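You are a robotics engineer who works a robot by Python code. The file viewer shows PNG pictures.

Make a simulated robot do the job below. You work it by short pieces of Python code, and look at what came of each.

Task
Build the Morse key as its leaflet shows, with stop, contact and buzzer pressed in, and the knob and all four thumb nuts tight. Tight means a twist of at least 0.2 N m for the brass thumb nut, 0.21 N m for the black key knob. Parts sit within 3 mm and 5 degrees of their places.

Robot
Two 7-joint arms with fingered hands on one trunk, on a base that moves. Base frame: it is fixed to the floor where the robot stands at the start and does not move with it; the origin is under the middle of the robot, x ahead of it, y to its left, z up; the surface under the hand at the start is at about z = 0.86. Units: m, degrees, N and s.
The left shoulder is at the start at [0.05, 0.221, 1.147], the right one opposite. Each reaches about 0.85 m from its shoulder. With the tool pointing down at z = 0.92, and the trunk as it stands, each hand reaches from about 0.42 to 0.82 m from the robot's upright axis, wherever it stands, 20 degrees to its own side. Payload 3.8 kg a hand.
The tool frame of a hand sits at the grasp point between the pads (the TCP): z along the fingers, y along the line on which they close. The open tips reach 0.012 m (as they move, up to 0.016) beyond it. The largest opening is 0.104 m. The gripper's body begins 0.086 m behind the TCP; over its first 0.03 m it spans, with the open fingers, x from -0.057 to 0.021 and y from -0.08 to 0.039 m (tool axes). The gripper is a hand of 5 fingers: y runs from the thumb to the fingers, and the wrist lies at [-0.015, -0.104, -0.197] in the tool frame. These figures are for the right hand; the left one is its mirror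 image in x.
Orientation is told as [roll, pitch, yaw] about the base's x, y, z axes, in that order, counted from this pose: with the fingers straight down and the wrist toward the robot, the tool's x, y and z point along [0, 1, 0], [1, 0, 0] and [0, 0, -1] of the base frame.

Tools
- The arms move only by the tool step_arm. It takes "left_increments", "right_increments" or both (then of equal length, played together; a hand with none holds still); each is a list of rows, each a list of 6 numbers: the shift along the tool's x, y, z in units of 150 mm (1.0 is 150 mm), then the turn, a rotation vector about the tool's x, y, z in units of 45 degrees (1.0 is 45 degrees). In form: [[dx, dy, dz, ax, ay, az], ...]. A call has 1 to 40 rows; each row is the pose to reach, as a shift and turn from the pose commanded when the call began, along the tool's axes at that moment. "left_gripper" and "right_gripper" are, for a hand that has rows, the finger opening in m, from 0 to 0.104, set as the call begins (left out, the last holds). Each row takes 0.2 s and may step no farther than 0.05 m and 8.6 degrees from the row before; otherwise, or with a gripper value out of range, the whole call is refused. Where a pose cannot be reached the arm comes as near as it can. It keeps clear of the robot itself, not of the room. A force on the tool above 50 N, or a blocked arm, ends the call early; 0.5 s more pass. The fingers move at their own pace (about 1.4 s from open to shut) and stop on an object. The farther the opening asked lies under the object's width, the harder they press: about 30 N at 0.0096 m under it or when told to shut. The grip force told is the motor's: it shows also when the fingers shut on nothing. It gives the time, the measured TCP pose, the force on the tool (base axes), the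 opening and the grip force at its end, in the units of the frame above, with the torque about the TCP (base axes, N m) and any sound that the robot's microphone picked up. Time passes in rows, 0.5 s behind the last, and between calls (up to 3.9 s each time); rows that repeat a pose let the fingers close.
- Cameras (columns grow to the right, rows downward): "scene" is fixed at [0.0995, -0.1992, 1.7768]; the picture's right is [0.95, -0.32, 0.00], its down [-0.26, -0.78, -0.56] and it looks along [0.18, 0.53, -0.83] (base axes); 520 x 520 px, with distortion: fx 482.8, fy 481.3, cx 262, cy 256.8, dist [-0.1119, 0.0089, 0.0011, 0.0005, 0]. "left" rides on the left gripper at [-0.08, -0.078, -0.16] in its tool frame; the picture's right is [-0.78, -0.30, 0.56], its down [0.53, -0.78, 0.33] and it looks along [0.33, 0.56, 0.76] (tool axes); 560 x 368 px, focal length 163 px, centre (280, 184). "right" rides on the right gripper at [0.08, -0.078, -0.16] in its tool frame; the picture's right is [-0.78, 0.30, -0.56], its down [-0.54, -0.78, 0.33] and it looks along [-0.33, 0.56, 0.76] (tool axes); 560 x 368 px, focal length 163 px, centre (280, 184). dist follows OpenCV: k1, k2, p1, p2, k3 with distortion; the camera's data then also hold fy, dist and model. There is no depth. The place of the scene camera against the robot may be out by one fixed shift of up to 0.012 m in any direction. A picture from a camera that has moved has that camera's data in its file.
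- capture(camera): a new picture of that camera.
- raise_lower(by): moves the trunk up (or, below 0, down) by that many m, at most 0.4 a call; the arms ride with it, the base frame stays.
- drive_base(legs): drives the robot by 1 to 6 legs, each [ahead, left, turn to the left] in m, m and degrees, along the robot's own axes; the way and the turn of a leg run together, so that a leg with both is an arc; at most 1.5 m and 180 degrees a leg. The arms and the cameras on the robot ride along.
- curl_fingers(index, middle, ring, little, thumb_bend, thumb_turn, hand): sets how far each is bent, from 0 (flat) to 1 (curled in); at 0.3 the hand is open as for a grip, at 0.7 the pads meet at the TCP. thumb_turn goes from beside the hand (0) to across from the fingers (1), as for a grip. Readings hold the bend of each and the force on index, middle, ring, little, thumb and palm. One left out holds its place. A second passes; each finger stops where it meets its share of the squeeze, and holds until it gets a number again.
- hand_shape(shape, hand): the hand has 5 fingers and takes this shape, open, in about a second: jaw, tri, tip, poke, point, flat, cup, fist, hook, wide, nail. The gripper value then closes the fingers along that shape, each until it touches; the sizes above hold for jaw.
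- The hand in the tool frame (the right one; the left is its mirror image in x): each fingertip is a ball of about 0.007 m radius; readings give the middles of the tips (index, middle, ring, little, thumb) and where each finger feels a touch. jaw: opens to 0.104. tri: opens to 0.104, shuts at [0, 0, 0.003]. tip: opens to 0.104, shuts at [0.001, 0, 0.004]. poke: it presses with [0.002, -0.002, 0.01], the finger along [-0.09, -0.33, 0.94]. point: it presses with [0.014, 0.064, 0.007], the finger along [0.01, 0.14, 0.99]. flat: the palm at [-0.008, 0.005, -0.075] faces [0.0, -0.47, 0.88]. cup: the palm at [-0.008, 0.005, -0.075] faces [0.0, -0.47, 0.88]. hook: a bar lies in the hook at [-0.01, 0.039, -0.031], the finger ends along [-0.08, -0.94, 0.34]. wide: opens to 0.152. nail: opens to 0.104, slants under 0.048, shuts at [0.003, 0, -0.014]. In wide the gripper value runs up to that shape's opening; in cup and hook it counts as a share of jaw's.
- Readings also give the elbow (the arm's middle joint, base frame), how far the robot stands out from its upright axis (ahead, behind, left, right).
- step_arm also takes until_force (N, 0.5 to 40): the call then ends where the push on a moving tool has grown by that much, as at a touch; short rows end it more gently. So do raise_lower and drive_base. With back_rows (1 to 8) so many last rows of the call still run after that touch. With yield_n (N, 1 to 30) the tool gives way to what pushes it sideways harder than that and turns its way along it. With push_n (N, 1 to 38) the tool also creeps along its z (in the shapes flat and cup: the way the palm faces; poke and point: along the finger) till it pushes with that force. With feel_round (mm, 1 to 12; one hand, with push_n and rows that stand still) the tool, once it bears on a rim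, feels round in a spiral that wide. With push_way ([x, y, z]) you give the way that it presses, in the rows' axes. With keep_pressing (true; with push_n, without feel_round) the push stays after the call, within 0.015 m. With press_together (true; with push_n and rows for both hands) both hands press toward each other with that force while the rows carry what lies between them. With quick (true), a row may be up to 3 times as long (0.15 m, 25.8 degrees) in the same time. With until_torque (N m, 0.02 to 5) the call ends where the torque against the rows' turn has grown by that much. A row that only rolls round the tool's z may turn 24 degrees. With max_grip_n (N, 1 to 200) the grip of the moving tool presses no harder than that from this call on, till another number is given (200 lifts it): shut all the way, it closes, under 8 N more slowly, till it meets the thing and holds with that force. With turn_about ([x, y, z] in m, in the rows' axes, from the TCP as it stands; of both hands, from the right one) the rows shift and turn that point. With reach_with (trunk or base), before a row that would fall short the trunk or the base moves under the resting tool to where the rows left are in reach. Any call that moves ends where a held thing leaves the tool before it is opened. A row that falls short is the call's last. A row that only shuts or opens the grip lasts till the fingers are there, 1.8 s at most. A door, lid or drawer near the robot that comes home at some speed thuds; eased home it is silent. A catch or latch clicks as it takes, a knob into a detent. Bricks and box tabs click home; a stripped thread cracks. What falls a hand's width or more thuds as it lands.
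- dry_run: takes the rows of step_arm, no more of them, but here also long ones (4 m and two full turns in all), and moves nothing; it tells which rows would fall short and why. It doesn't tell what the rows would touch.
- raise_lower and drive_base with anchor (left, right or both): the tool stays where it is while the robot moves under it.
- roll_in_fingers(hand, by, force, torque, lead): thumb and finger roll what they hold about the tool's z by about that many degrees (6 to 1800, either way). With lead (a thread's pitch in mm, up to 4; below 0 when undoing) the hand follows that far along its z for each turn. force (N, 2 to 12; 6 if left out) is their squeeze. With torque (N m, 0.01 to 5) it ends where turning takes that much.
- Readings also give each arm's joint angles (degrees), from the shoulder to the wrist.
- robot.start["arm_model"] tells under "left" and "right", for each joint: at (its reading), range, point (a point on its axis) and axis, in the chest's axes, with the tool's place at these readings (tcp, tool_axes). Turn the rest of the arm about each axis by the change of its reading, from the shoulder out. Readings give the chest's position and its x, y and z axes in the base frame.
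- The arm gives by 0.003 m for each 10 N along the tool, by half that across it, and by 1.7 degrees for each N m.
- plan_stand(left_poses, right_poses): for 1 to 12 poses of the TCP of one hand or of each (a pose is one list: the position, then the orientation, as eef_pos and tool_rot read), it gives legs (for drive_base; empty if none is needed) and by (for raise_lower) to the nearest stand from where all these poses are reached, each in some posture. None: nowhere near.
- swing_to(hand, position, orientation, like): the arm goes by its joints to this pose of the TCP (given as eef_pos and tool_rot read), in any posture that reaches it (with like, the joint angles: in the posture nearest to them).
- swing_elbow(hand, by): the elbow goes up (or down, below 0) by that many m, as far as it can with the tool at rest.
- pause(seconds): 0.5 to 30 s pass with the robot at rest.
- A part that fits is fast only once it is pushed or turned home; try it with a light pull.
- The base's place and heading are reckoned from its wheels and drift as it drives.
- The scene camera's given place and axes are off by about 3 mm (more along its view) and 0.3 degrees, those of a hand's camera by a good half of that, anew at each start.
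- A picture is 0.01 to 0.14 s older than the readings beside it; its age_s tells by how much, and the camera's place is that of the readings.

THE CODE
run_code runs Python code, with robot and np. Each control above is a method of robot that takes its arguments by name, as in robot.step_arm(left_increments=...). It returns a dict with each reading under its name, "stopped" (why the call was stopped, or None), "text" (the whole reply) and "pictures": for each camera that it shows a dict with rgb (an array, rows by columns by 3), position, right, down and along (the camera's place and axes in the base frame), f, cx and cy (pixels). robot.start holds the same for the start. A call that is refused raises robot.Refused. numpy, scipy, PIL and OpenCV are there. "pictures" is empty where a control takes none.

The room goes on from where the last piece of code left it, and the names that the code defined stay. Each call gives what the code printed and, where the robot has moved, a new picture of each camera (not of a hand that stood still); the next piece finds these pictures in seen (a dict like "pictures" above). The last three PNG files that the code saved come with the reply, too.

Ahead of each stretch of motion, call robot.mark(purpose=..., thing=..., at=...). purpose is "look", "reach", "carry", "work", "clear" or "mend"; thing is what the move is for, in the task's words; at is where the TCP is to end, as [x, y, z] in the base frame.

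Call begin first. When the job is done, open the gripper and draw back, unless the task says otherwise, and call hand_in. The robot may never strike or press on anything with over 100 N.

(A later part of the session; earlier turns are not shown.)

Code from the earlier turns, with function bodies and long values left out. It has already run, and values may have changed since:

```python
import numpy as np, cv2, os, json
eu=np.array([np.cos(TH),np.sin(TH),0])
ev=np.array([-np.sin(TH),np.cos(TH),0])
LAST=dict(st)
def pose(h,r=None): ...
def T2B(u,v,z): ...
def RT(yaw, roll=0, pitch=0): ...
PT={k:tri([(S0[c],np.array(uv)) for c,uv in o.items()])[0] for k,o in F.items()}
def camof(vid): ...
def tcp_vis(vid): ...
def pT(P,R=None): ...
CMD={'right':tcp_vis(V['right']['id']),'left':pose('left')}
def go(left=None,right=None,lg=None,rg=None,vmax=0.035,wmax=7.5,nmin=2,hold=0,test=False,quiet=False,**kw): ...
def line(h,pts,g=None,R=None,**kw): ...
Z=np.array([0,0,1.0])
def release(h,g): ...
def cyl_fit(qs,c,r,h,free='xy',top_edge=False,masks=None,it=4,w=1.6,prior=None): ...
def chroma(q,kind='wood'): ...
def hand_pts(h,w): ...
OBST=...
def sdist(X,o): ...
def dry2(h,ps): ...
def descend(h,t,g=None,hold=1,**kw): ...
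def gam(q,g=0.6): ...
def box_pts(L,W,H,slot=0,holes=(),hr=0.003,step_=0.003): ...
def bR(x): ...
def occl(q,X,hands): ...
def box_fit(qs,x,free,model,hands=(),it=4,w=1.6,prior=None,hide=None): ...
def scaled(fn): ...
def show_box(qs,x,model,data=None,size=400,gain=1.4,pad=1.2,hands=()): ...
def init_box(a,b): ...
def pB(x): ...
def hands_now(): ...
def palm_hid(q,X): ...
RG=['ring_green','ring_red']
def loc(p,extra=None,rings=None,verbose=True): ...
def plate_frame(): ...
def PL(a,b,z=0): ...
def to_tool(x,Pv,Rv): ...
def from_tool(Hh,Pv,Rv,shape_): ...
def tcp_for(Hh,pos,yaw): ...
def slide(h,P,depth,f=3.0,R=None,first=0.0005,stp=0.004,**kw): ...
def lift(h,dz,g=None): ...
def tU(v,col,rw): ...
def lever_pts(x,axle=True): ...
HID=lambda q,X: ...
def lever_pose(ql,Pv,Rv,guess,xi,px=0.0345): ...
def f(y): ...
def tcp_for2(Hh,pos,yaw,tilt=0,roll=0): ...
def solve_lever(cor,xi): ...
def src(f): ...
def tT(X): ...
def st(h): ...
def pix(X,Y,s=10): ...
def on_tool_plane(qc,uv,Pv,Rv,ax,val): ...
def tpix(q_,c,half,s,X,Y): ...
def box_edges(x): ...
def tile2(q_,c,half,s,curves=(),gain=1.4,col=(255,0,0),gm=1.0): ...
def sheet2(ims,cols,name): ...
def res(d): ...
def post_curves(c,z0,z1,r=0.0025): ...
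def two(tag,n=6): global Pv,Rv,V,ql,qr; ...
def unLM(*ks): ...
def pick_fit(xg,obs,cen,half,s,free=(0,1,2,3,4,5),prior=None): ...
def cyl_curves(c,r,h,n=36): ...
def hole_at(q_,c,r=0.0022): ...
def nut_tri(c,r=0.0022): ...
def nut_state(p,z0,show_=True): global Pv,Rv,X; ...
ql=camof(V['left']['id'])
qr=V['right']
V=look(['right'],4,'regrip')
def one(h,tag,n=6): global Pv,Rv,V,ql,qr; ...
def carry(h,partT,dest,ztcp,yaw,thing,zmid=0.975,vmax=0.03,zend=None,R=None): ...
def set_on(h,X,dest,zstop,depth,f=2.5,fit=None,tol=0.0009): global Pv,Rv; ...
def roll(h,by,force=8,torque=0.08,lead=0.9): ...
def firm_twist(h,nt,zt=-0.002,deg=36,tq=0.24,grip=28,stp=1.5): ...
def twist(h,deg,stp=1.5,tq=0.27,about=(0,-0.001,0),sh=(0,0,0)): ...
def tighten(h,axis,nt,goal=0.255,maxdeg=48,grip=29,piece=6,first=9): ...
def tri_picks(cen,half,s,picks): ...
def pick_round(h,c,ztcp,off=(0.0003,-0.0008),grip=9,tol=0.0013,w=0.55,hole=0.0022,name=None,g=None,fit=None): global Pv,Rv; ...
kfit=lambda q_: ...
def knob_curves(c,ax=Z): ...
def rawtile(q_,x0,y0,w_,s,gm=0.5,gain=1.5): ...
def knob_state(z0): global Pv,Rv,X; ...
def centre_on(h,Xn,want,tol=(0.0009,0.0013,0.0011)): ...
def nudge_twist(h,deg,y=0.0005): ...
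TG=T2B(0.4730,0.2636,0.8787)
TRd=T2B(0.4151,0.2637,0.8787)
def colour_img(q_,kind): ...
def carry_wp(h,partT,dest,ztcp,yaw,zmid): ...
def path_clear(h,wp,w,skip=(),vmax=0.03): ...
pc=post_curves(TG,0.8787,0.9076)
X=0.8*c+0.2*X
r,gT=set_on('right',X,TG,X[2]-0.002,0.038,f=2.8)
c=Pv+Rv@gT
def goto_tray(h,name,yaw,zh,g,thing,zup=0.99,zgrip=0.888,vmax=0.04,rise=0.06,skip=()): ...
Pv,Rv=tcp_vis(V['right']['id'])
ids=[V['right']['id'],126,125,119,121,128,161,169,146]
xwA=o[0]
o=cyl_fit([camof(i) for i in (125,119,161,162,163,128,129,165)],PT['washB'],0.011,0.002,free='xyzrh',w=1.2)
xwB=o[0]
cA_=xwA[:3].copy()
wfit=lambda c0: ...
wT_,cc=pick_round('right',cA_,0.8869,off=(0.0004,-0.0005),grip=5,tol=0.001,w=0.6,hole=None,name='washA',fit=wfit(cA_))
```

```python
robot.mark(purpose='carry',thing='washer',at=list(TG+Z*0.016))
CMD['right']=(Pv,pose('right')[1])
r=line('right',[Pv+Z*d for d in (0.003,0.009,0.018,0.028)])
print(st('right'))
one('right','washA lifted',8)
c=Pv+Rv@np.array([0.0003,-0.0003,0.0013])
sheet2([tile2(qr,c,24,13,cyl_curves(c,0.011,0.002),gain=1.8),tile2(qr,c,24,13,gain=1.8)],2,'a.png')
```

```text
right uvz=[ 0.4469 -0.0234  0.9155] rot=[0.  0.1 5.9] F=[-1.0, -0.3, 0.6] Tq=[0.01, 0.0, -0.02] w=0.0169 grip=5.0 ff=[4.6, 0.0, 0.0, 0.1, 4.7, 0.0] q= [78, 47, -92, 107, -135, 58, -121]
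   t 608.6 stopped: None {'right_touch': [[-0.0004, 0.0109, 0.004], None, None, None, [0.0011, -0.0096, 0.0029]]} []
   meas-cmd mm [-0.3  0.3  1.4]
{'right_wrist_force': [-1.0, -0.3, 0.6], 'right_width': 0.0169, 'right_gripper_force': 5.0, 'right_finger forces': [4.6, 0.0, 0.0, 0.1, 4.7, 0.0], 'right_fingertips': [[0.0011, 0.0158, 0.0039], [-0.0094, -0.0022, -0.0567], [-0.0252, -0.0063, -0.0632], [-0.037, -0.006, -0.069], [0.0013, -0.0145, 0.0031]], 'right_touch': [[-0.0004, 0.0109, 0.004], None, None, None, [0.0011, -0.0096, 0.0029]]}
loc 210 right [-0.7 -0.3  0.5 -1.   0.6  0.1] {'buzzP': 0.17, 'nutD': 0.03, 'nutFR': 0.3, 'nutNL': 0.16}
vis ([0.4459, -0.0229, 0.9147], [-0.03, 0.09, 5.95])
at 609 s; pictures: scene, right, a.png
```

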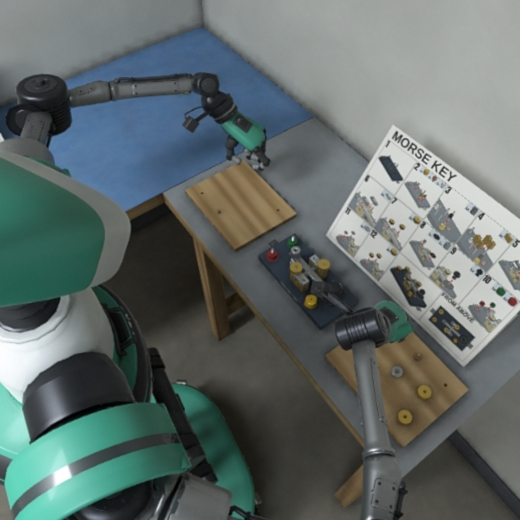

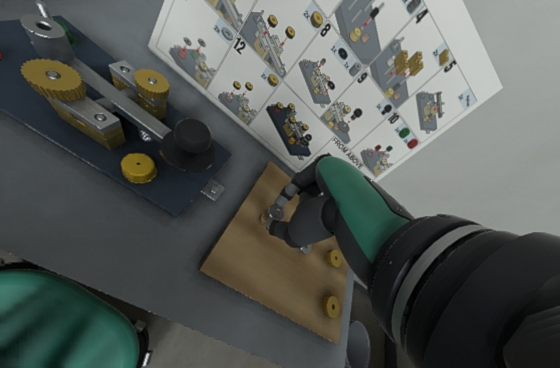

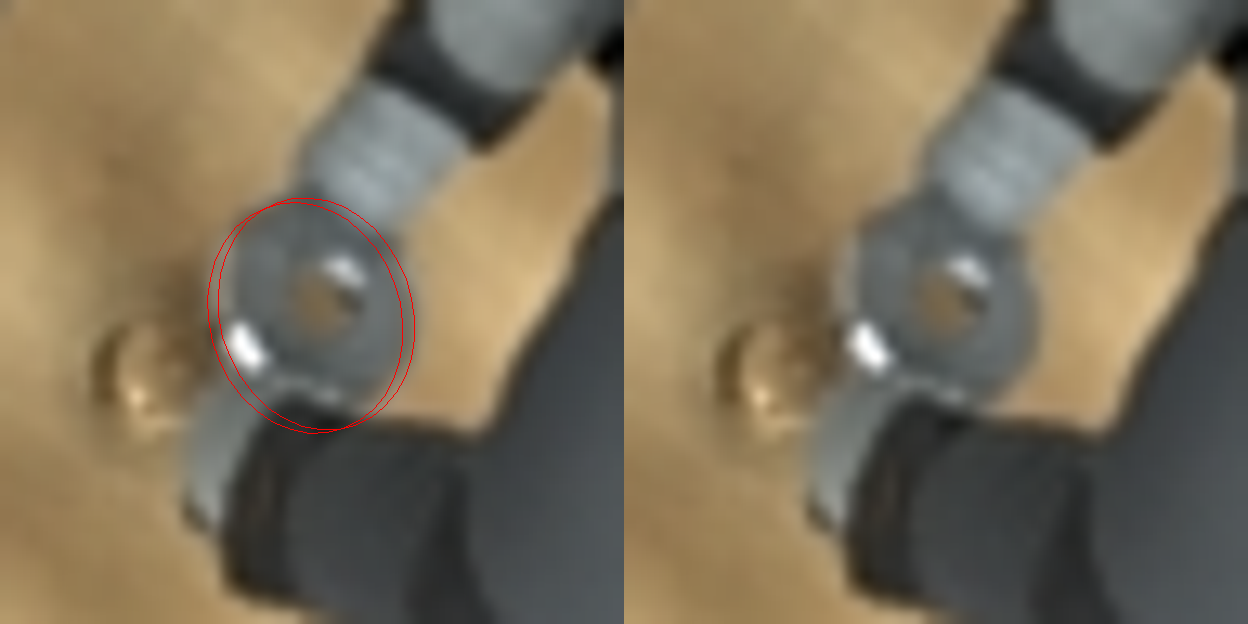

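```python
def carry_on(h,partT,dest,ztcp,yaw,zmid,skip=(),w=0.02,vmax=0.03):
    CMD[h]=(Pv,pose(h)[1])
    Rp=RT(yaw); hov=dest.copy(); hov[2]=ztcp; hov=hov-Rp@np.r_[partT[:2],0]*np.array([1,1,0])
    c=tT(Pv); ch=tT(hov); d=(ch-c)[:2]; d=d/np.linalg.norm(d); R0=CMD[h][1]
    wp=[(T2B(c[0],c[1],zmid-0.015),R0),(T2B(c[0]+0.03*d[0],c[1]+0.03*d[1],zmid+0.003),R0),(T2B(ch[0]-0.004*d[0],ch[1]-0.004*d[1],zmid+0.003),Rp),(T2B(ch[0],ch[1],ztcp+0.03),Rp),(hov,Rp)]
    pc_=path_clear(h,wp,w,skip=skip,vmax=vmax); print(pc_)
    assert pc_[0][0][0]>4
    r=go(**{h:wp},vmax=vmax,hold=1); print(st(h)); return r
uvh=tpix(qr,c,24,13,327,303); wT_=on_tool_plane(qr,uvh,Pv,Rv,2,0.0016); print(wT_)
r=carry_on('right',wT_,TG,0.9165,6,0.99,skip=())
two('washA over terminal',8)
Pv,Rv=tcp_vis(V['right']['id']); print('vis',pT(Pv,Rv))
c=Pv+Rv@wT_; print(tT(c),tT(TG))
pc=post_curves(TG,0.890,0.9076)
hc=cyl_curves(c,0.003,0.0)
sheet2([tile2(q_,c-Z*0.008,26,12,cyl_curves(c,0.011,0.002)+hc+pc,gain=1.7) for q_ in (qr,ql)]+[tile2(q_,c-Z*0.008,26,12,gain=1.7) for q_ in (qr,ql)],2,'a.png')
```

```text
[-0.00029998  0.00107118  0.0016    ]
[((6.4, 'tG', 'index'), [0.472, 0.264, 0.916]), ((9.5, 'tG', 'index'), [0.472, 0.264, 0.922]), ((24.1, 'tG', 'index'), [0.472, 0.263, 0.94])]
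right uvz=[0.4728 0.2623 0.9144] rot=[-0.1 -0.4  6.3] F=[-0.3, 0.8, -0.1] Tq=[0.01, -0.02, -0.03] w=0.0170 grip=4.4 ff=[4.5, 0.1, 0.0, 0.1, 4.5, 0.2] q= [80, -4, -95, 72, -137, 68, -107]
   t 612.2 stopped: None {'right_touch': [[0.0005, 0.0116, 0.0046], None, None, None, [0.0009, -0.0098, 0.0035]]} []
   meas-cmd mm [ 0.9 -1.5 -2.1]
{'right_wrist_force': [-0.3, 0.8, -0.1], 'right_width': 0.017, 'right_gripper_force': 4.4, 'right_finger forces': [4.5, 0.1, 0.0, 0.1, 4.5, 0.2], 'right_fingertips': [[0.0011, 0.0158, 0.0039], [-0.0094, -0.0022, -0.0567], [-0.0252, -0.0063, -0.0632], [-0.037, -0.006, -0.069], [0.0013, -0.0145, 0.0031]], 'right_touch': [[0.0005, 0.0116, 0.0046], None, None, None, [0.0009, -0.0098, 0.0035]]}
loc 211 left [ 0.3  0.   1.3 -0.2 -0.   0.8] {'nutNL': 0.62, 'trayH1': 0.03, 'trayH2': 0.06}
loc 212 right [-1.2 -0.3  1.8 -0.2  0.3 -1.3] {'buzzP': 0.03, 'nutNL': 0.48, 'trayH1': 0.09}
vis ([0.4736, 0.2625, 0.9143], [-0.03, -0.4, 6.34])
[0.47473996 0.26233447 0.91273911] [0.473  0.2636 0.8787]
at 612 s; pictures: scene, right, a.png
```

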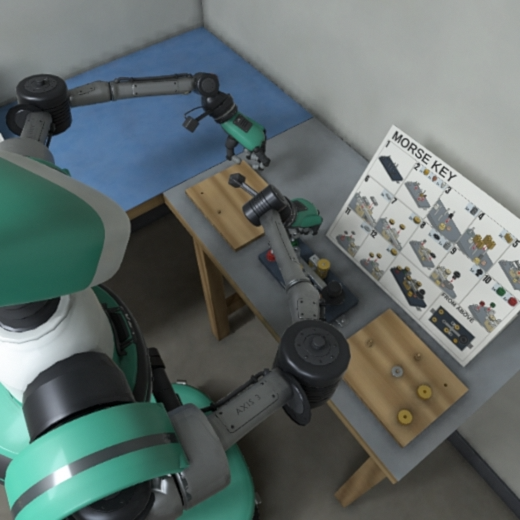

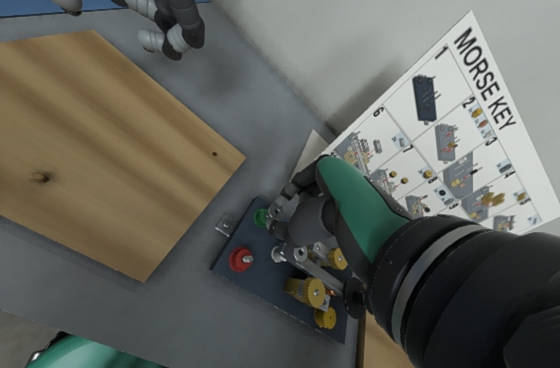

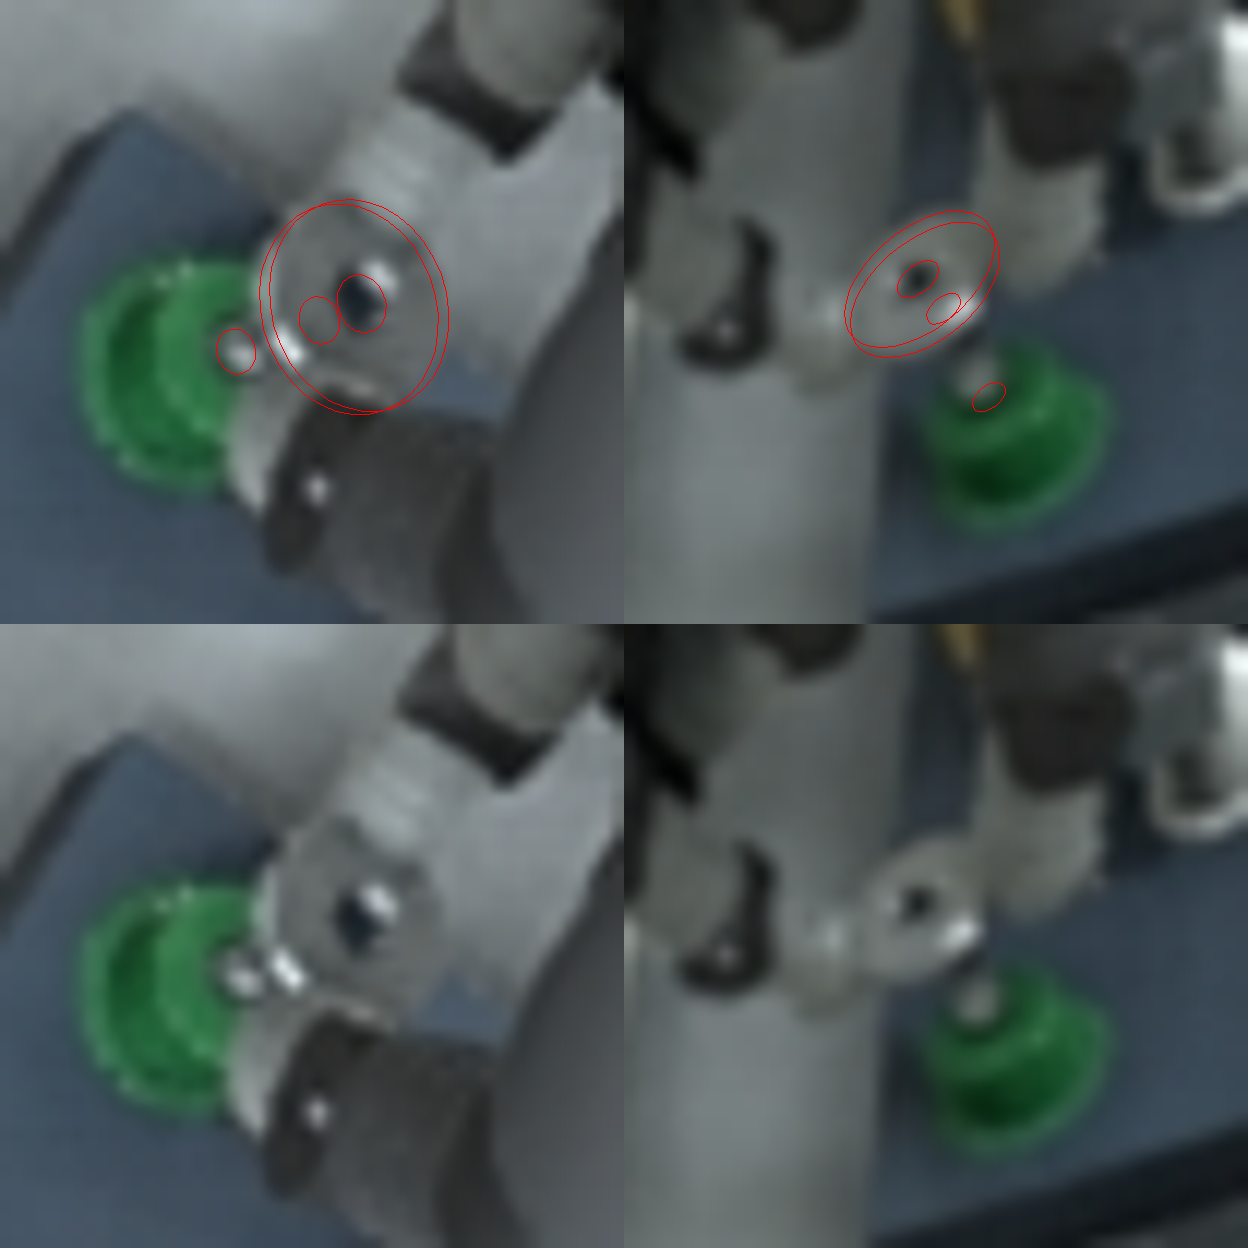

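```python
X=c+0.0002*eu+0.0002*ev
r,wT_=set_on('right',X,TG,X[2]-0.0005,0.023,f=2.2)
two('washA on terminal',8)
Pv,Rv=tcp_vis(V['right']['id']); print('vis',pT(Pv,Rv))
c=Pv+Rv@wT_; print(tT(c))
sheet2([tile2(q_,c,26,12,cyl_curves(c,0.011,0.002)+pc,gain=1.7) for q_ in (qr,ql)]+[tile2(q_,c,26,12,gain=1.7) for q_ in (qr,ql)],2,'a.png')
```

```text
right uvz=[0.4716 0.2624 0.9154] rot=[-0.  -0.4  6.3] F=[-0.5, -0.6, -0.1] Tq=[-0.04, 0.01, -0.01] w=0.0170 grip=4.9 ff=[4.5, 0.1, 0.1, 0.0, 4.5, 0.0] q= [80, -4, -95, 73, -137, 68, -107]
   t 612.8 stopped: None {'right_touch': [[0.0003, 0.011, 0.004], None, None, None, [0.0014, -0.0095, 0.0033]]} []
   meas-cmd mm [-0.1 -1.1  1.6]
loc 213 right [-1.  -0.2  0.6 -1.  -0.6  0.2] {'buzzP': 0.07, 'nutNL': 0.19, 'trayH1': 0.06}
vis ([0.4718, 0.2628, 0.915], [-0.02, -0.43, 6.35])
left to go [-0.0001  0.0008 -0.0348]
right uvz=[0.4709 0.2644 0.8946] rot=[-0.1 -0.4  6.3] F=[2.1, -1.6, -0.7] Tq=[-0.02, 0.0, 0.0] w=0.0157 grip=4.9 ff=[4.8, 0.0, 0.1, 0.0, 3.6, 0.0] q= [79, -5, -96, 71, -139, 66, -106]
   t 615.3 stopped: stopped in row 9 (right hand): the force on the tool changed by as much as was asked; the commanded pose now lies on the row's line, as far along as the tool got {'right_touch': [[0.0004, 0.0106, 0.0047], None, None, None, [0.001, -0.009, 0.0026]]} []
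   meas-cmd mm [-0.8  0.9  0. ]
{'right_wrist_force': [2.1, -1.6, -0.7], 'right_width': 0.0157, 'right_gripper_force': 4.9, 'right_finger forces': [4.8, 0.0, 0.1, 0.0, 3.6, 0.0], 'right_fingertips': [[-0.0004, 0.0161, 0.004], [-0.0094, -0.0022, -0.0567], [-0.0253, -0.0045, -0.064], [-0.037, -0.006, -0.069], [-0.0001, -0.0157, 0.0028]], 'right_touch': [[0.0004, 0.0106, 0.0047], None, None, None, [0.001, -0.009, 0.0026]]}
loc 214 left [ 0.2  0.2  1.1  0.6 -0.1  1.3] {'trayH1': 0.04, 'trayH2': 0.07}
loc 215 right [-1.  -0.1  2.1 -1.   0.  -0.9] {'buzzP': 0.04, 'nutNL': 0.19, 'trayH1': 0.08}
vis ([0.4711, 0.2653, 0.8942], [-0.05, -0.43, 6.35])
[0.47239047 0.26535694 0.89259657]
at 615 s; pictures: scene, right, a.png
```

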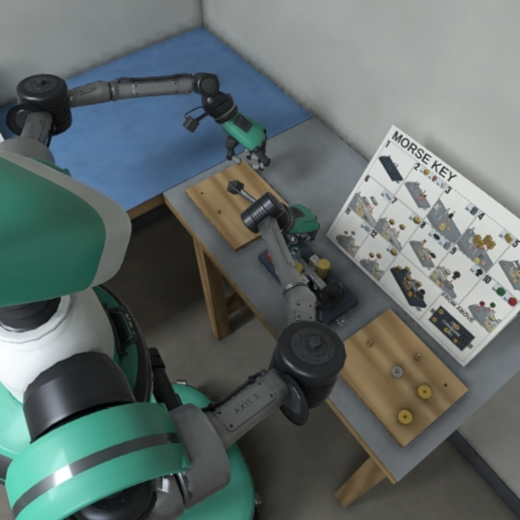

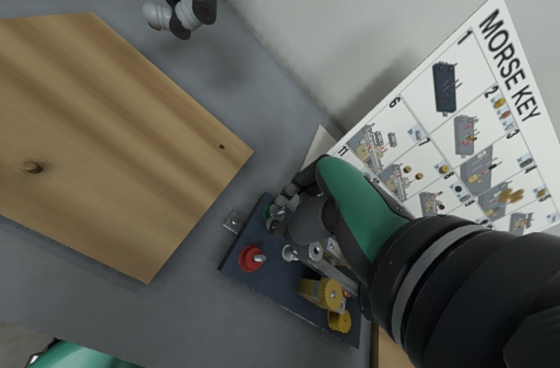

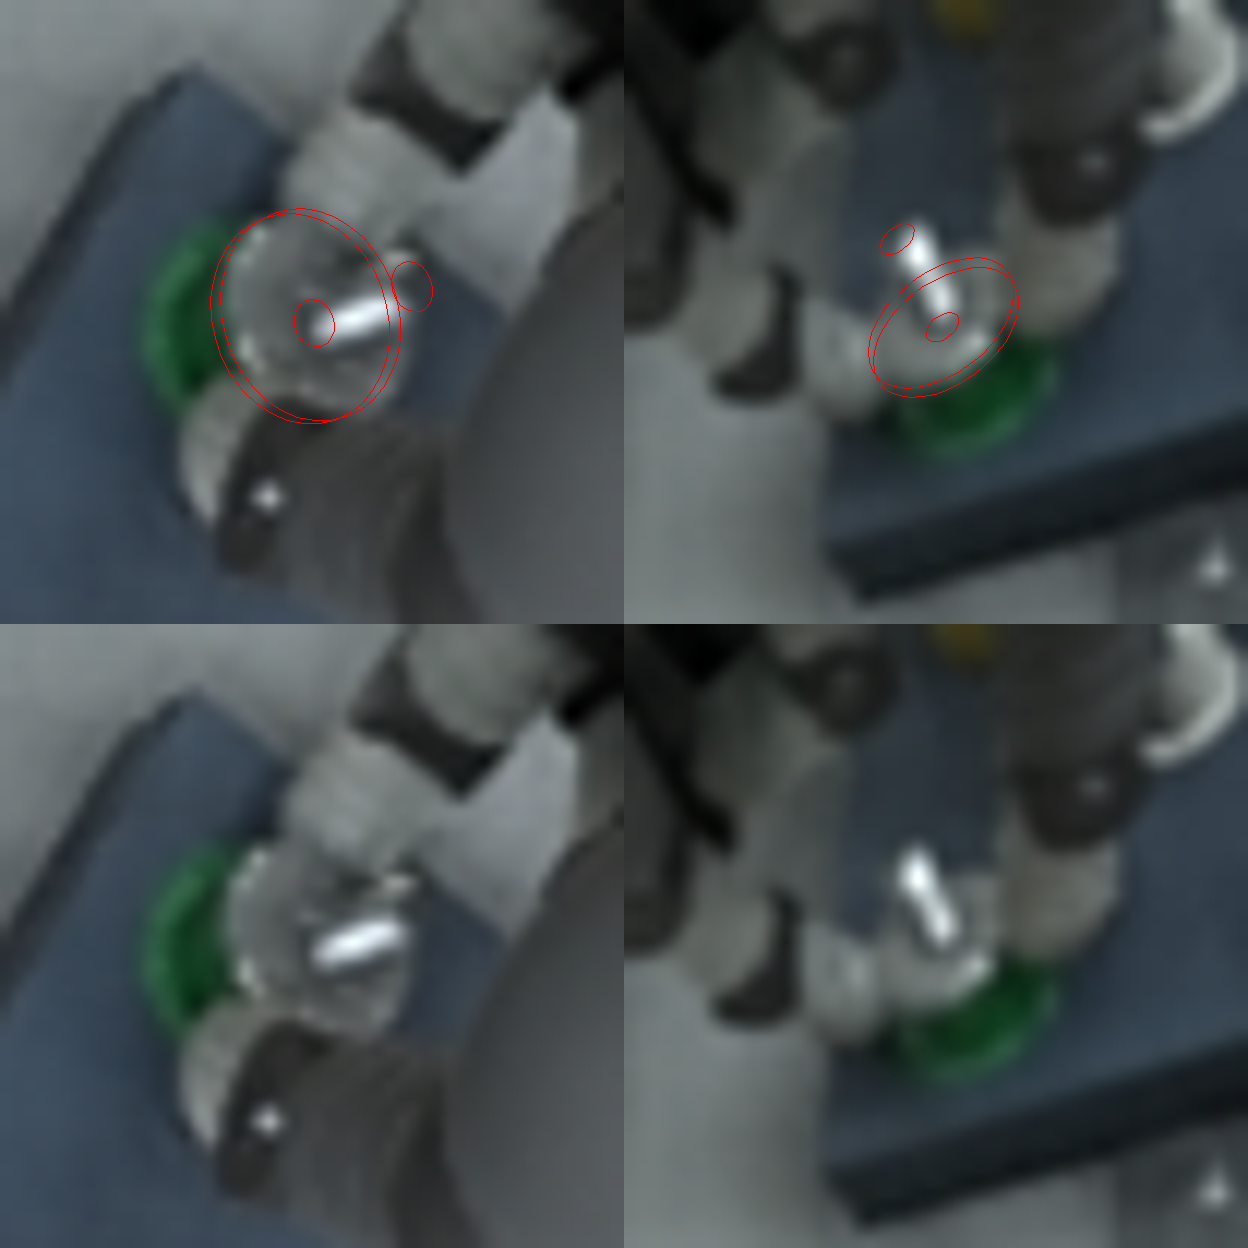

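```python
robot.mark(purpose='clear',thing='washer',at=list(CMD['right'][0]+Z*0.05))
release('right',0.032)
CMD['right']=pose('right')
r=goto_tray('right','washB',24,0.908,None,'second washer',skip=('green',))
two('over washB',8)
Pv,Rv=tcp_vis(V['right']['id']); print('vis',pT(Pv,Rv))
cB_=xwB[:3].copy(); cB_[2]=0.885
print(tT(wfit(cB_)(qr)),tT(cB_))
sheet2([tile2(qr,cB_,24,13,cyl_curves(cB_,0.011,0.002),gain=1.8),tile2(ql,PL(0,0.09,0.02),39,8,cyl_curves(TG+Z*0.0133,0.011,0.002),gain=1.6)],2,'a.png')
```

```text
right uvz=[0.4707 0.265  0.8959] rot=[-0.1 -0.4  6.3] F=[-1.0, -0.3, 0.8] Tq=[0.06, 0.01, 0.01] w=0.0299 grip=0.1 ff=[0.1, 0.1, 0.0, 0.0, 0.0, 0.1] q= [79, -5, -96, 71, -139, 66, -106]
   t 616.9 stopped: None {'left_mean force': [-0.04, 0.19, -0.19], 'right_mean force': [0.5, -0.48, -0.22]} []
   meas-cmd mm [-1.   1.6  1.3]
[((10.5, 'tG', 'index'), [0.471, 0.265, 0.904]), ((16.0, 'tG', 'index'), [0.471, 0.265, 0.927]), ((36.5, 'weight', 'thumb'), [0.471, 0.264, 0.964])]
right uvz=[ 0.4462 -0.101   0.905 ] rot=[ 0.2  0.  23.7] F=[-0.2, -0.9, 0.2] Tq=[-0.01, 0.0, -0.02] w=0.0295 grip=0.0 ff=[0.0, 0.0, 0.0, 0.0, 0.0, 0.1] q= [78, 58, -91, 101, -113, 42, -161]
   t 620.6 stopped: None {} []
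   meas-cmd mm [-0.3  0.5 -3. ]
loc 216 left [ 0.1  0.2  1.  -0.2  0.1  0.9] {'nutFR': 0.18, 'nutNL': 0.02, 'trayH1': 0.17, 'trayH2': 0.01}
loc 217 right [ 0.1  0.8  0.8  0.2  0.  -0.2] {'buzzP': 0.1, 'nutD': 0.02}
vis ([0.4451, -0.1012, 0.9047], [0.13, 0.04, 23.77])
[ 0.44680854 -0.10100846  0.885     ] [ 0.44631193 -0.10134559  0.885     ]
at 621 s; pictures: scene, right, a.png
```

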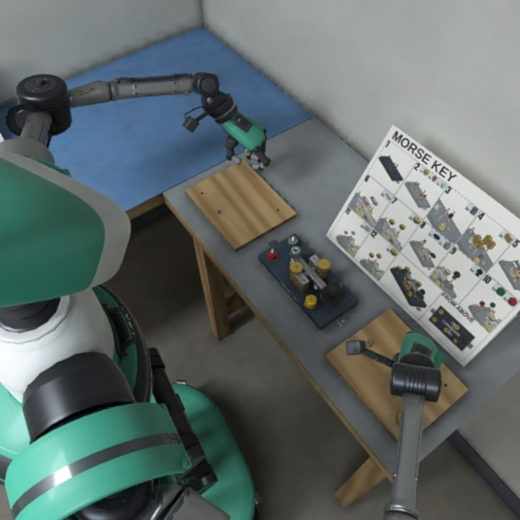

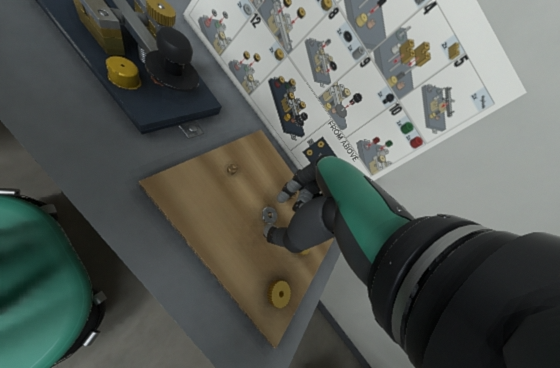

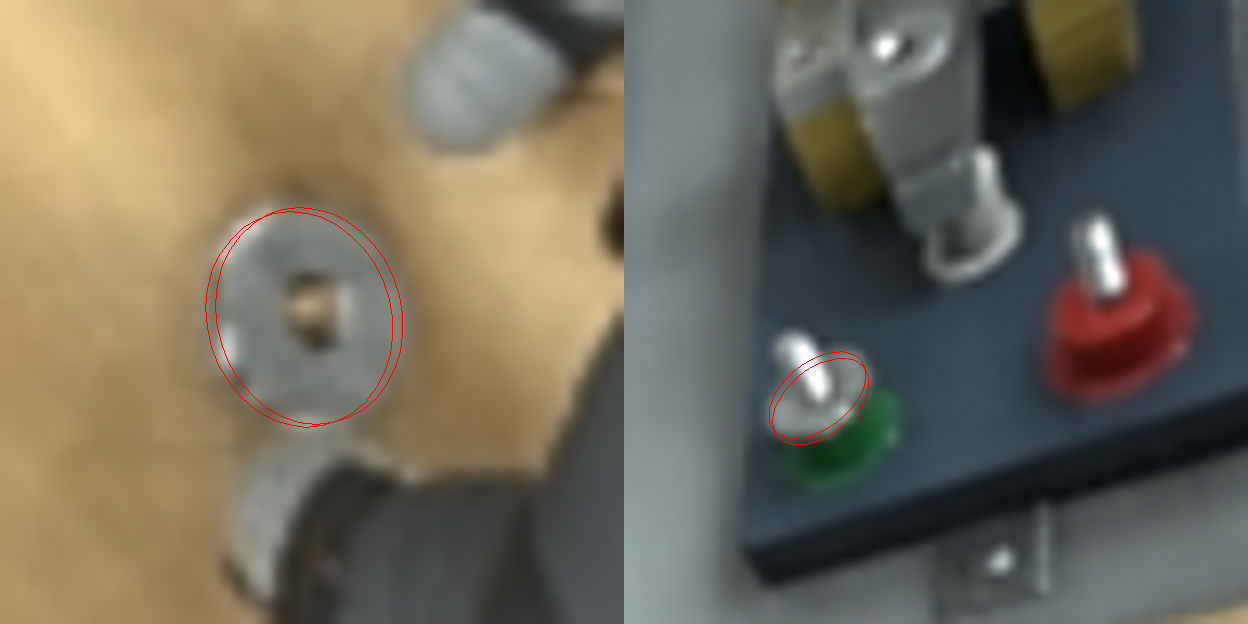

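```python
cB_[:2]=T2B(0.4466,-0.1012,0)[:2]
wT_,cc=pick_round('right',cB_,0.8868,off=(0.0004,-0.0005),grip=5,tol=0.001,w=0.65,hole=None,name='washB',fit=wfit(cB_),g=0.034)
tc=LAST.get('right_touch') or [None]*5
ok=tc[0] is not None and tc[4] is not None and 0.0015<tc[0][2]<0.0055 and 0.0015<tc[4][2]<0.0055 and abs(wT_[0]-0.0004)<0.0018
print(ok)
if ok:
    robot.mark(purpose='carry',thing='second washer',at=list(TRd+Z*0.016))
    CMD['right']=(Pv,pose('right')[1])
    r=line('right',[Pv+Z*d for d in (0.003,0.009,0.018,0.028)])
    print(st('right'))
    one('right','washB lifted',8)
c=Pv+Rv@np.array([0.0003,-0.0003,0.0013])
sheet2([tile2(qr,c,24,13,cyl_curves(c,0.011,0.002),gain=1.8),tile2(qr,c,24,13,gain=1.8)],2,'a.png')
```

```text
right uvz=[ 0.449  -0.1012  0.8877] rot=[ 0.2  0.  23.7] F=[-0.8, 0.2, -0.7] Tq=[-0.02, -0.01, -0.01] w=0.0310 grip=0.1 ff=[0.0, 0.0, 0.0, 0.0, 0.0, 0.0] q= [76, 57, -92, 99, -114, 40, -161]
   t 621.5 stopped: None {} []
   meas-cmd mm [1.8 0.2 0.9]
loc 218 right [-0.6 -0.3  1.4 -0.2 -0.2  1.1] {'buzzP': 0.04, 'nutD': 0.04}
vis ([0.4483, -0.1011, 0.8872], [0.14, 0.0, 23.79])
in tool [ 0.001  -0.0023  0.0022]
right uvz=[ 0.4489 -0.1013  0.8877] rot=[ 0.2  0.  23.7] F=[0.2, 0.1, -0.1] Tq=[0.01, 0.0, 0.06] w=0.0136 grip=4.8 ff=[6.2, 0.0, 0.1, 0.0, 6.1, 0.0] q= [76, 57, -92, 99, -114, 40, -161]
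   t 622.8 stopped: None {'left_mean force': [0.0, 0.1, -0.02], 'right_mean force': [0.04, 0.12, 0.14], 'right_touch': [[-0.0003, 0.009, 0.004], None, None, None, [-0.0003, -0.0125, 0.003]]} []
   meas-cmd mm [1.6 0.1 0.9]
{'right_wrist_force': [0.2, 0.1, -0.1], 'right_width': 0.0136, 'right_gripper_force': 4.8, 'right_finger forces': [6.2, 0.0, 0.1, 0.0, 6.1, 0.0], 'right_fingertips': [[-0.0005, 0.0125, 0.004], [-0.0078, -0.0029, -0.0499], [-0.0242, -0.0078, -0.059], [-0.0364, -0.0084, -0.0642], [0.0006, -0.0174, 0.0029]], 'right_touch': [[-0.0003, 0.009, 0.004], None, None, None, [-0.0003, -0.0125, 0.003]]}
loc 219 right [-0.6 -0.3  1.4 -0.1 -0.2  1. ] {'buzzP': 0.04, 'nutD': 0.04}
vis ([0.4482, -0.1012, 0.8872], [0.14, 0.0, 23.78])
in tool [ 0.0008 -0.0004  0.0022]
True
right uvz=[ 0.4481 -0.1008  0.916 ] rot=[ 0.2  0.  23.7] F=[-0.1, 0.9, -1.2] Tq=[-0.02, 0.0, 0.01] w=0.0124 grip=5.6 ff=[5.9, 0.0, 0.0, 0.0, 5.9, 0.0] q= [78, 58, -90, 101, -111, 43, -162]
   t 624.1 stopped: None {'right_touch': [[-0.0003, 0.0086, 0.004], None, None, None, [0.0008, -0.0121, 0.0033]]} []
   meas-cmd mm [-0.1  0.4  0.8]
{'right_wrist_force': [-0.1, 0.9, -1.2], 'right_width': 0.0124, 'right_gripper_force': 5.6, 'right_finger forces': [5.9, 0.0, 0.0, 0.0, 5.9, 0.0], 'right_fingertips': [[-0.0005, 0.0125, 0.004], [-0.0084, -0.0025, -0.0572], [-0.0249, -0.0064, -0.0642], [-0.0369, -0.0059, -0.0693], [0.0006, -0.0174, 0.0029]], 'right_touch': [[-0.0003, 0.0086, 0.004], None, None, None, [0.0008, -0.0121, 0.0033]]}
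loc 220 right [ 0.4 -0.1  0.7 -0.1  0.2 -0.3] {'buzzP': 0.22, 'nutD': 0.04, 'nutFR': 0.1}
vis ([0.4477, -0.1015, 0.9157], [0.14, -0.02, 23.8])
at 624 s; pictures: scene, right, a.png
```

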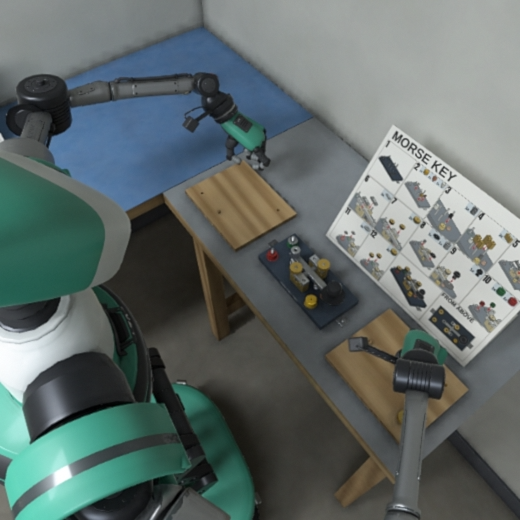

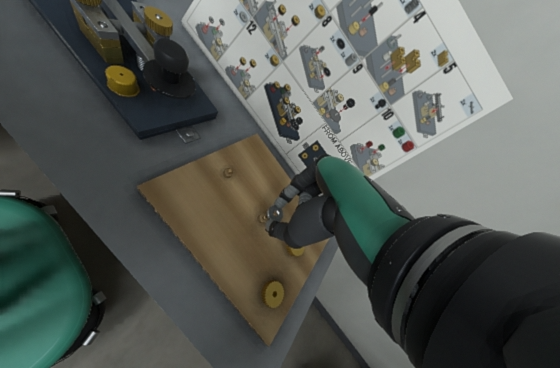

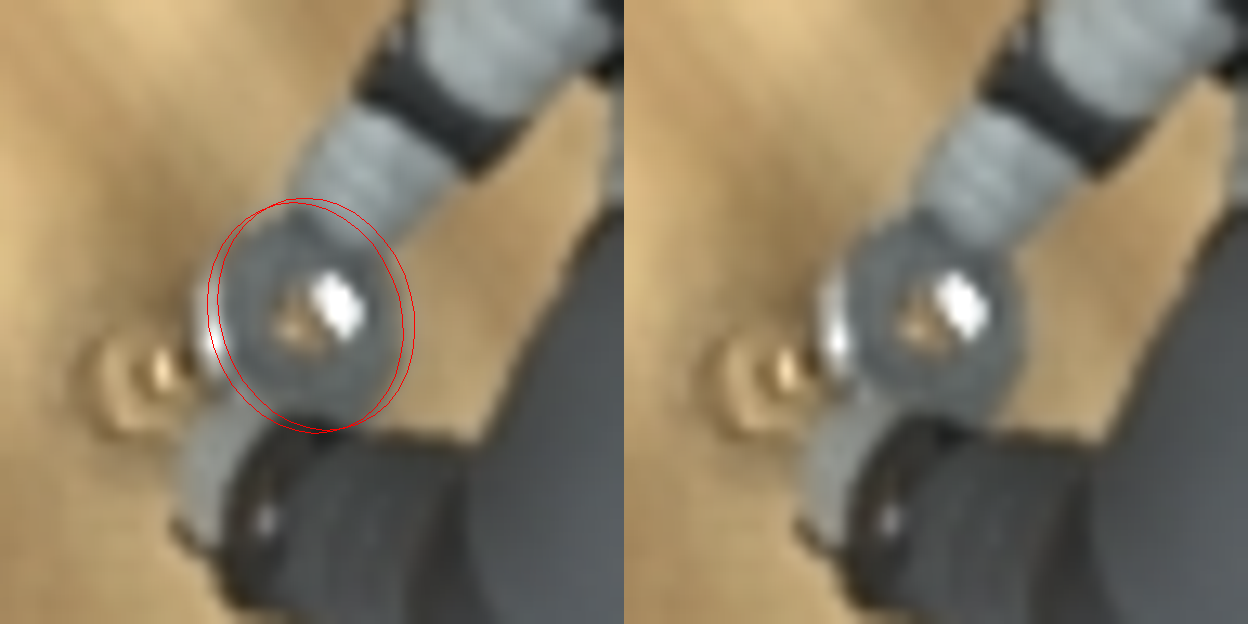

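```python
uvh=tpix(qr,c,24,13,314,316); wT_=on_tool_plane(qr,uvh,Pv,Rv,2,0.0022); print(wT_)
CMD['right']=(Pv,pose('right')[1])
d_=dry2('right',[(TRd+Z*0.1,RT(38)),(TRd+Z*0.015,RT(38)),(TRd+Z*0.025,RT(45))]); print(d_)
if d_==['every row is in reach']:
    r=carry_on('right',wT_,TRd,0.9175,38,0.99,skip=())
    two('washB over terminal',8)
    Pv,Rv=tcp_vis(V['right']['id']); print('vis',pT(Pv,Rv))
    c=Pv+Rv@wT_; print(tT(c),tT(TRd))
    pc=post_curves(TRd,0.890,0.9076)
    hc=cyl_curves(c,0.003,0.0)
    sheet2([tile2(q_,c-Z*0.008,26,12,cyl_curves(c,0.011,0.002)+hc+pc,gain=1.7) for q_ in (qr,ql)]+[tile2(q_,c-Z*0.008,26,12,gain=1.7) for q_ in (qr,ql)],2,'a.png')
```

```text
[ 0.00023696 -0.00049929  0.0022    ]
['every row is in reach']
[((7.3, 'tR', 'thumb'), [0.416, 0.264, 0.918]), ((10.6, 'tR', 'thumb'), [0.416, 0.264, 0.923]), ((24.9, 'tR', 'thumb'), [0.416, 0.263, 0.941])]
right uvz=[0.4133 0.2625 0.9149] rot=[ 0.1  0.2 38.4] F=[0.1, -0.1, -0.6] Tq=[0.01, 0.03, 0.0] w=0.0124 grip=4.8 ff=[5.8, 0.1, 0.0, 0.1, 5.8, 0.0] q= [80, 8, -95, 88, -129, 55, -134]
   t 628.3 stopped: None {'right_touch': [[-0.0001, 0.0091, 0.0038], None, None, None, [-0.0007, -0.0114, 0.0036]]} []
   meas-cmd mm [-2.4 -1.3 -2.6]
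{'right_wrist_force': [0.1, -0.1, -0.6], 'right_width': 0.0124, 'right_gripper_force': 4.8, 'right_finger forces': [5.8, 0.1, 0.0, 0.1, 5.8, 0.0], 'right_fingertips': [[-0.0005, 0.0125, 0.004], [-0.0084, -0.0025, -0.0572], [-0.0249, -0.0064, -0.0642], [-0.0369, -0.0059, -0.0693], [0.0006, -0.0174, 0.0029]], 'right_touch': [[-0.0001, 0.0091, 0.0038], None, None, None, [-0.0007, -0.0114, 0.0036]]}
loc 221 left [0.2 0.2 1.1 0.5 0.2 1.5] {'trayH1': 0.05, 'trayH2': 0.07}
loc 222 right [ 1.4 -0.7  1.9  0.5 -0.8 -0.7] {'buzzP': 0.16, 'trayH1': 0.34, 'trayH2': 0.05}
vis ([0.4137, 0.2637, 0.9148], [0.07, 0.09, 38.41])
[0.41314168 0.26357333 0.91263126] [0.4151 0.2637 0.8787]
at 628 s; pictures: scene, right, a.png
```

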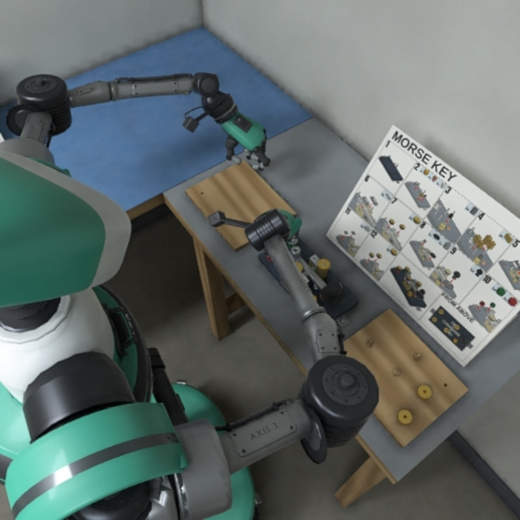

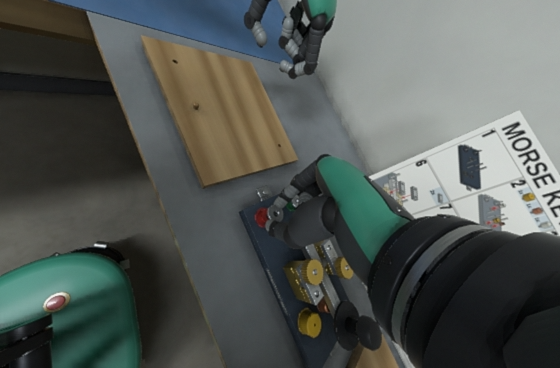

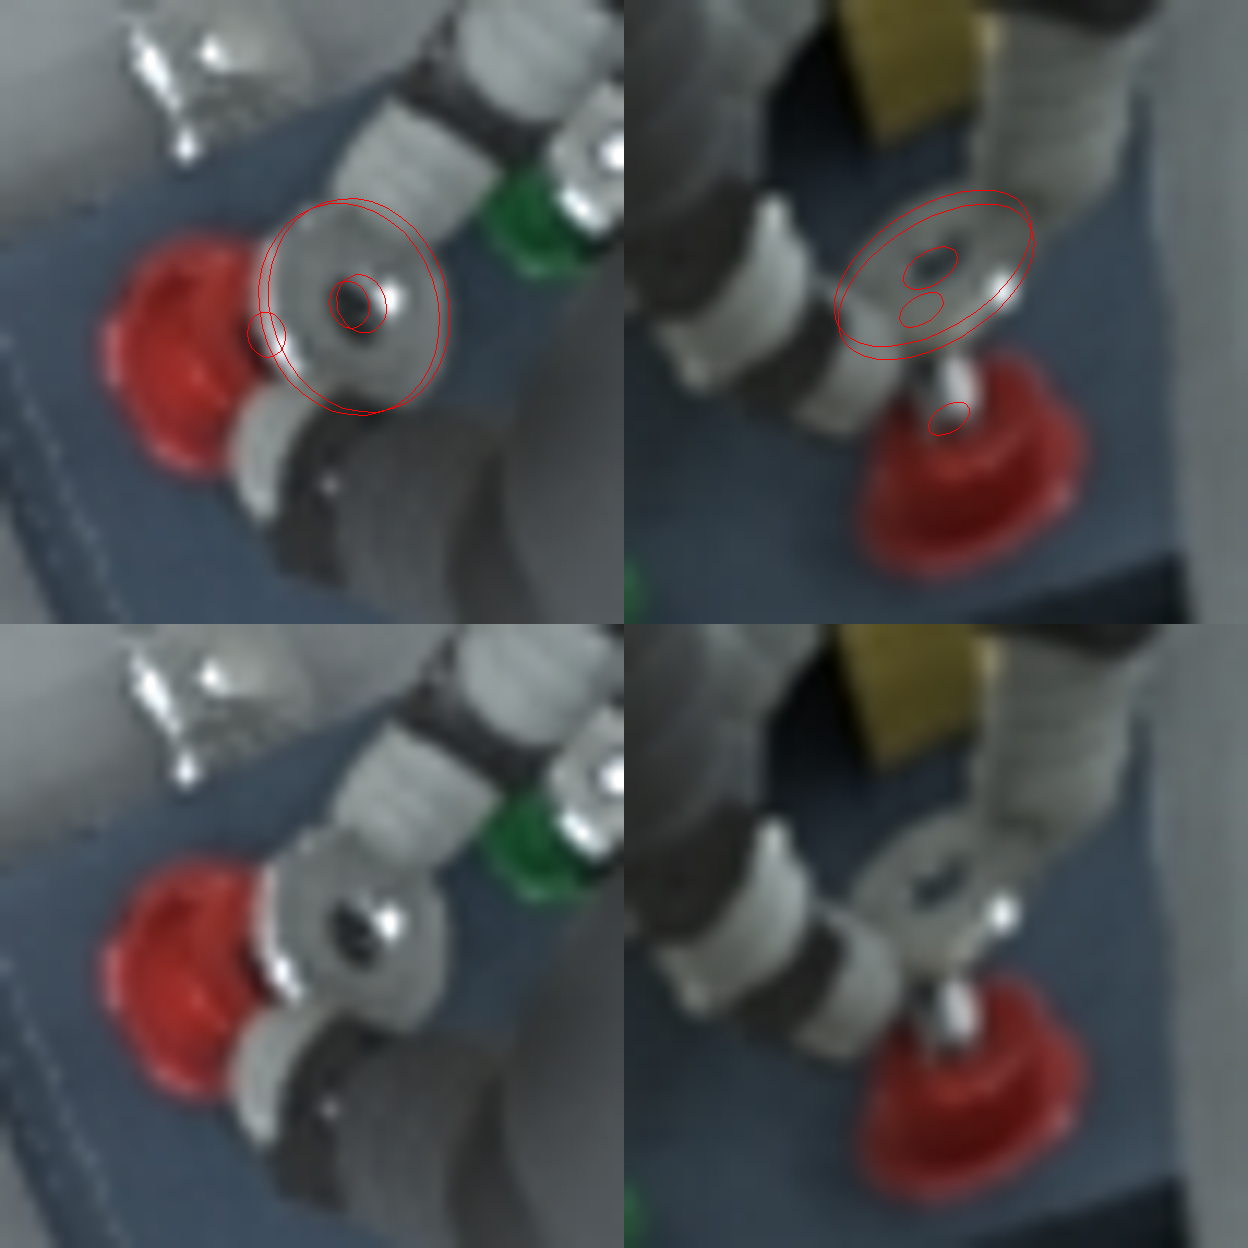

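```python
X=c-0.0002*eu-0.0003*ev
r,wT_=set_on('right',X,TRd,X[2]-0.0005,0.0225,f=2.2)
two('washB on terminal',8)
Pv,Rv=tcp_vis(V['right']['id']); print('vis',pT(Pv,Rv))
c=Pv+Rv@wT_; print(tT(c))
sheet2([tile2(q_,c,26,12,cyl_curves(c,0.011,0.002)+pc,gain=1.7) for q_ in (qr,ql)]+[tile2(q_,c,26,12,gain=1.7) for q_ in (qr,ql)],2,'a.png')
```

```text
right uvz=[0.4156 0.2624 0.917 ] rot=[ 0.1  0.1 38.4] F=[0.2, -0.3, 0.7] Tq=[0.03, 0.04, -0.02] w=0.0124 grip=4.3 ff=[5.8, 0.1, 0.0, 0.0, 5.8, 0.1] q= [80, 8, -95, 88, -128, 54, -135]
   t 629.0 stopped: None {'right_touch': [[-0.0005, 0.0095, 0.0036], None, None, None, [-0.0007, -0.0115, 0.0032]]} []
   meas-cmd mm [-0.2 -1.8  2.7]
loc 223 right [-0.3  0.2  0.3 -0.6 -0.6  0.3] {'buzzP': 0.14, 'trayH1': 0.26, 'trayH2': 0.11}
vis ([0.4165, 0.2633, 0.916], [0.05, 0.03, 38.41])
left to go [-0.0007  0.0008 -0.0351]
right uvz=[0.4155 0.2645 0.8947] rot=[ 0.1  0.1 38.4] F=[-0.4, -0.1, 1.1] Tq=[0.01, -0.02, 0.0] w=0.0123 grip=5.0 ff=[5.6, 0.1, 0.1, 0.1, 5.6, 0.1] q= [79, 7, -96, 86, -130, 52, -134]
   t 631.4 stopped: None {'right_touch': [[0.0021, 0.0096, 0.0034], None, None, None, [0.0001, -0.0119, 0.0041]]} []
   meas-cmd mm [-0.5  0.5  1.2]
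{'right_wrist_force': [-0.4, -0.1, 1.1], 'right_width': 0.0123, 'right_gripper_force': 5.0, 'right_finger forces': [5.6, 0.1, 0.1, 0.1, 5.6, 0.1], 'right_fingertips': [[-0.0005, 0.0125, 0.004], [-0.0084, -0.0025, -0.0572], [-0.0249, -0.0064, -0.0642], [-0.0369, -0.0059, -0.0693], [0.0006, -0.0174, 0.0029]], 'right_touch': [[0.0021, 0.0096, 0.0034], None, None, None, [0.0001, -0.0119, 0.0041]]}
loc 224 left [0.1 0.2 1.  0.7 0.3 1.6] {'trayH1': 0.02, 'trayH2': 0.07}
loc 225 right [-0.  -1.1  1.1 -1.6  0.   0.6] {'buzzP': 0.06, 'nutNL': 0.14, 'trayH1': 0.33, 'trayH2': 0.09}
vis ([0.4159, 0.2645, 0.8944], [0.05, 0.04, 38.47])
[0.41512192 0.26404864 0.89218653]
at 631 s; pictures: scene, right, a.png
```

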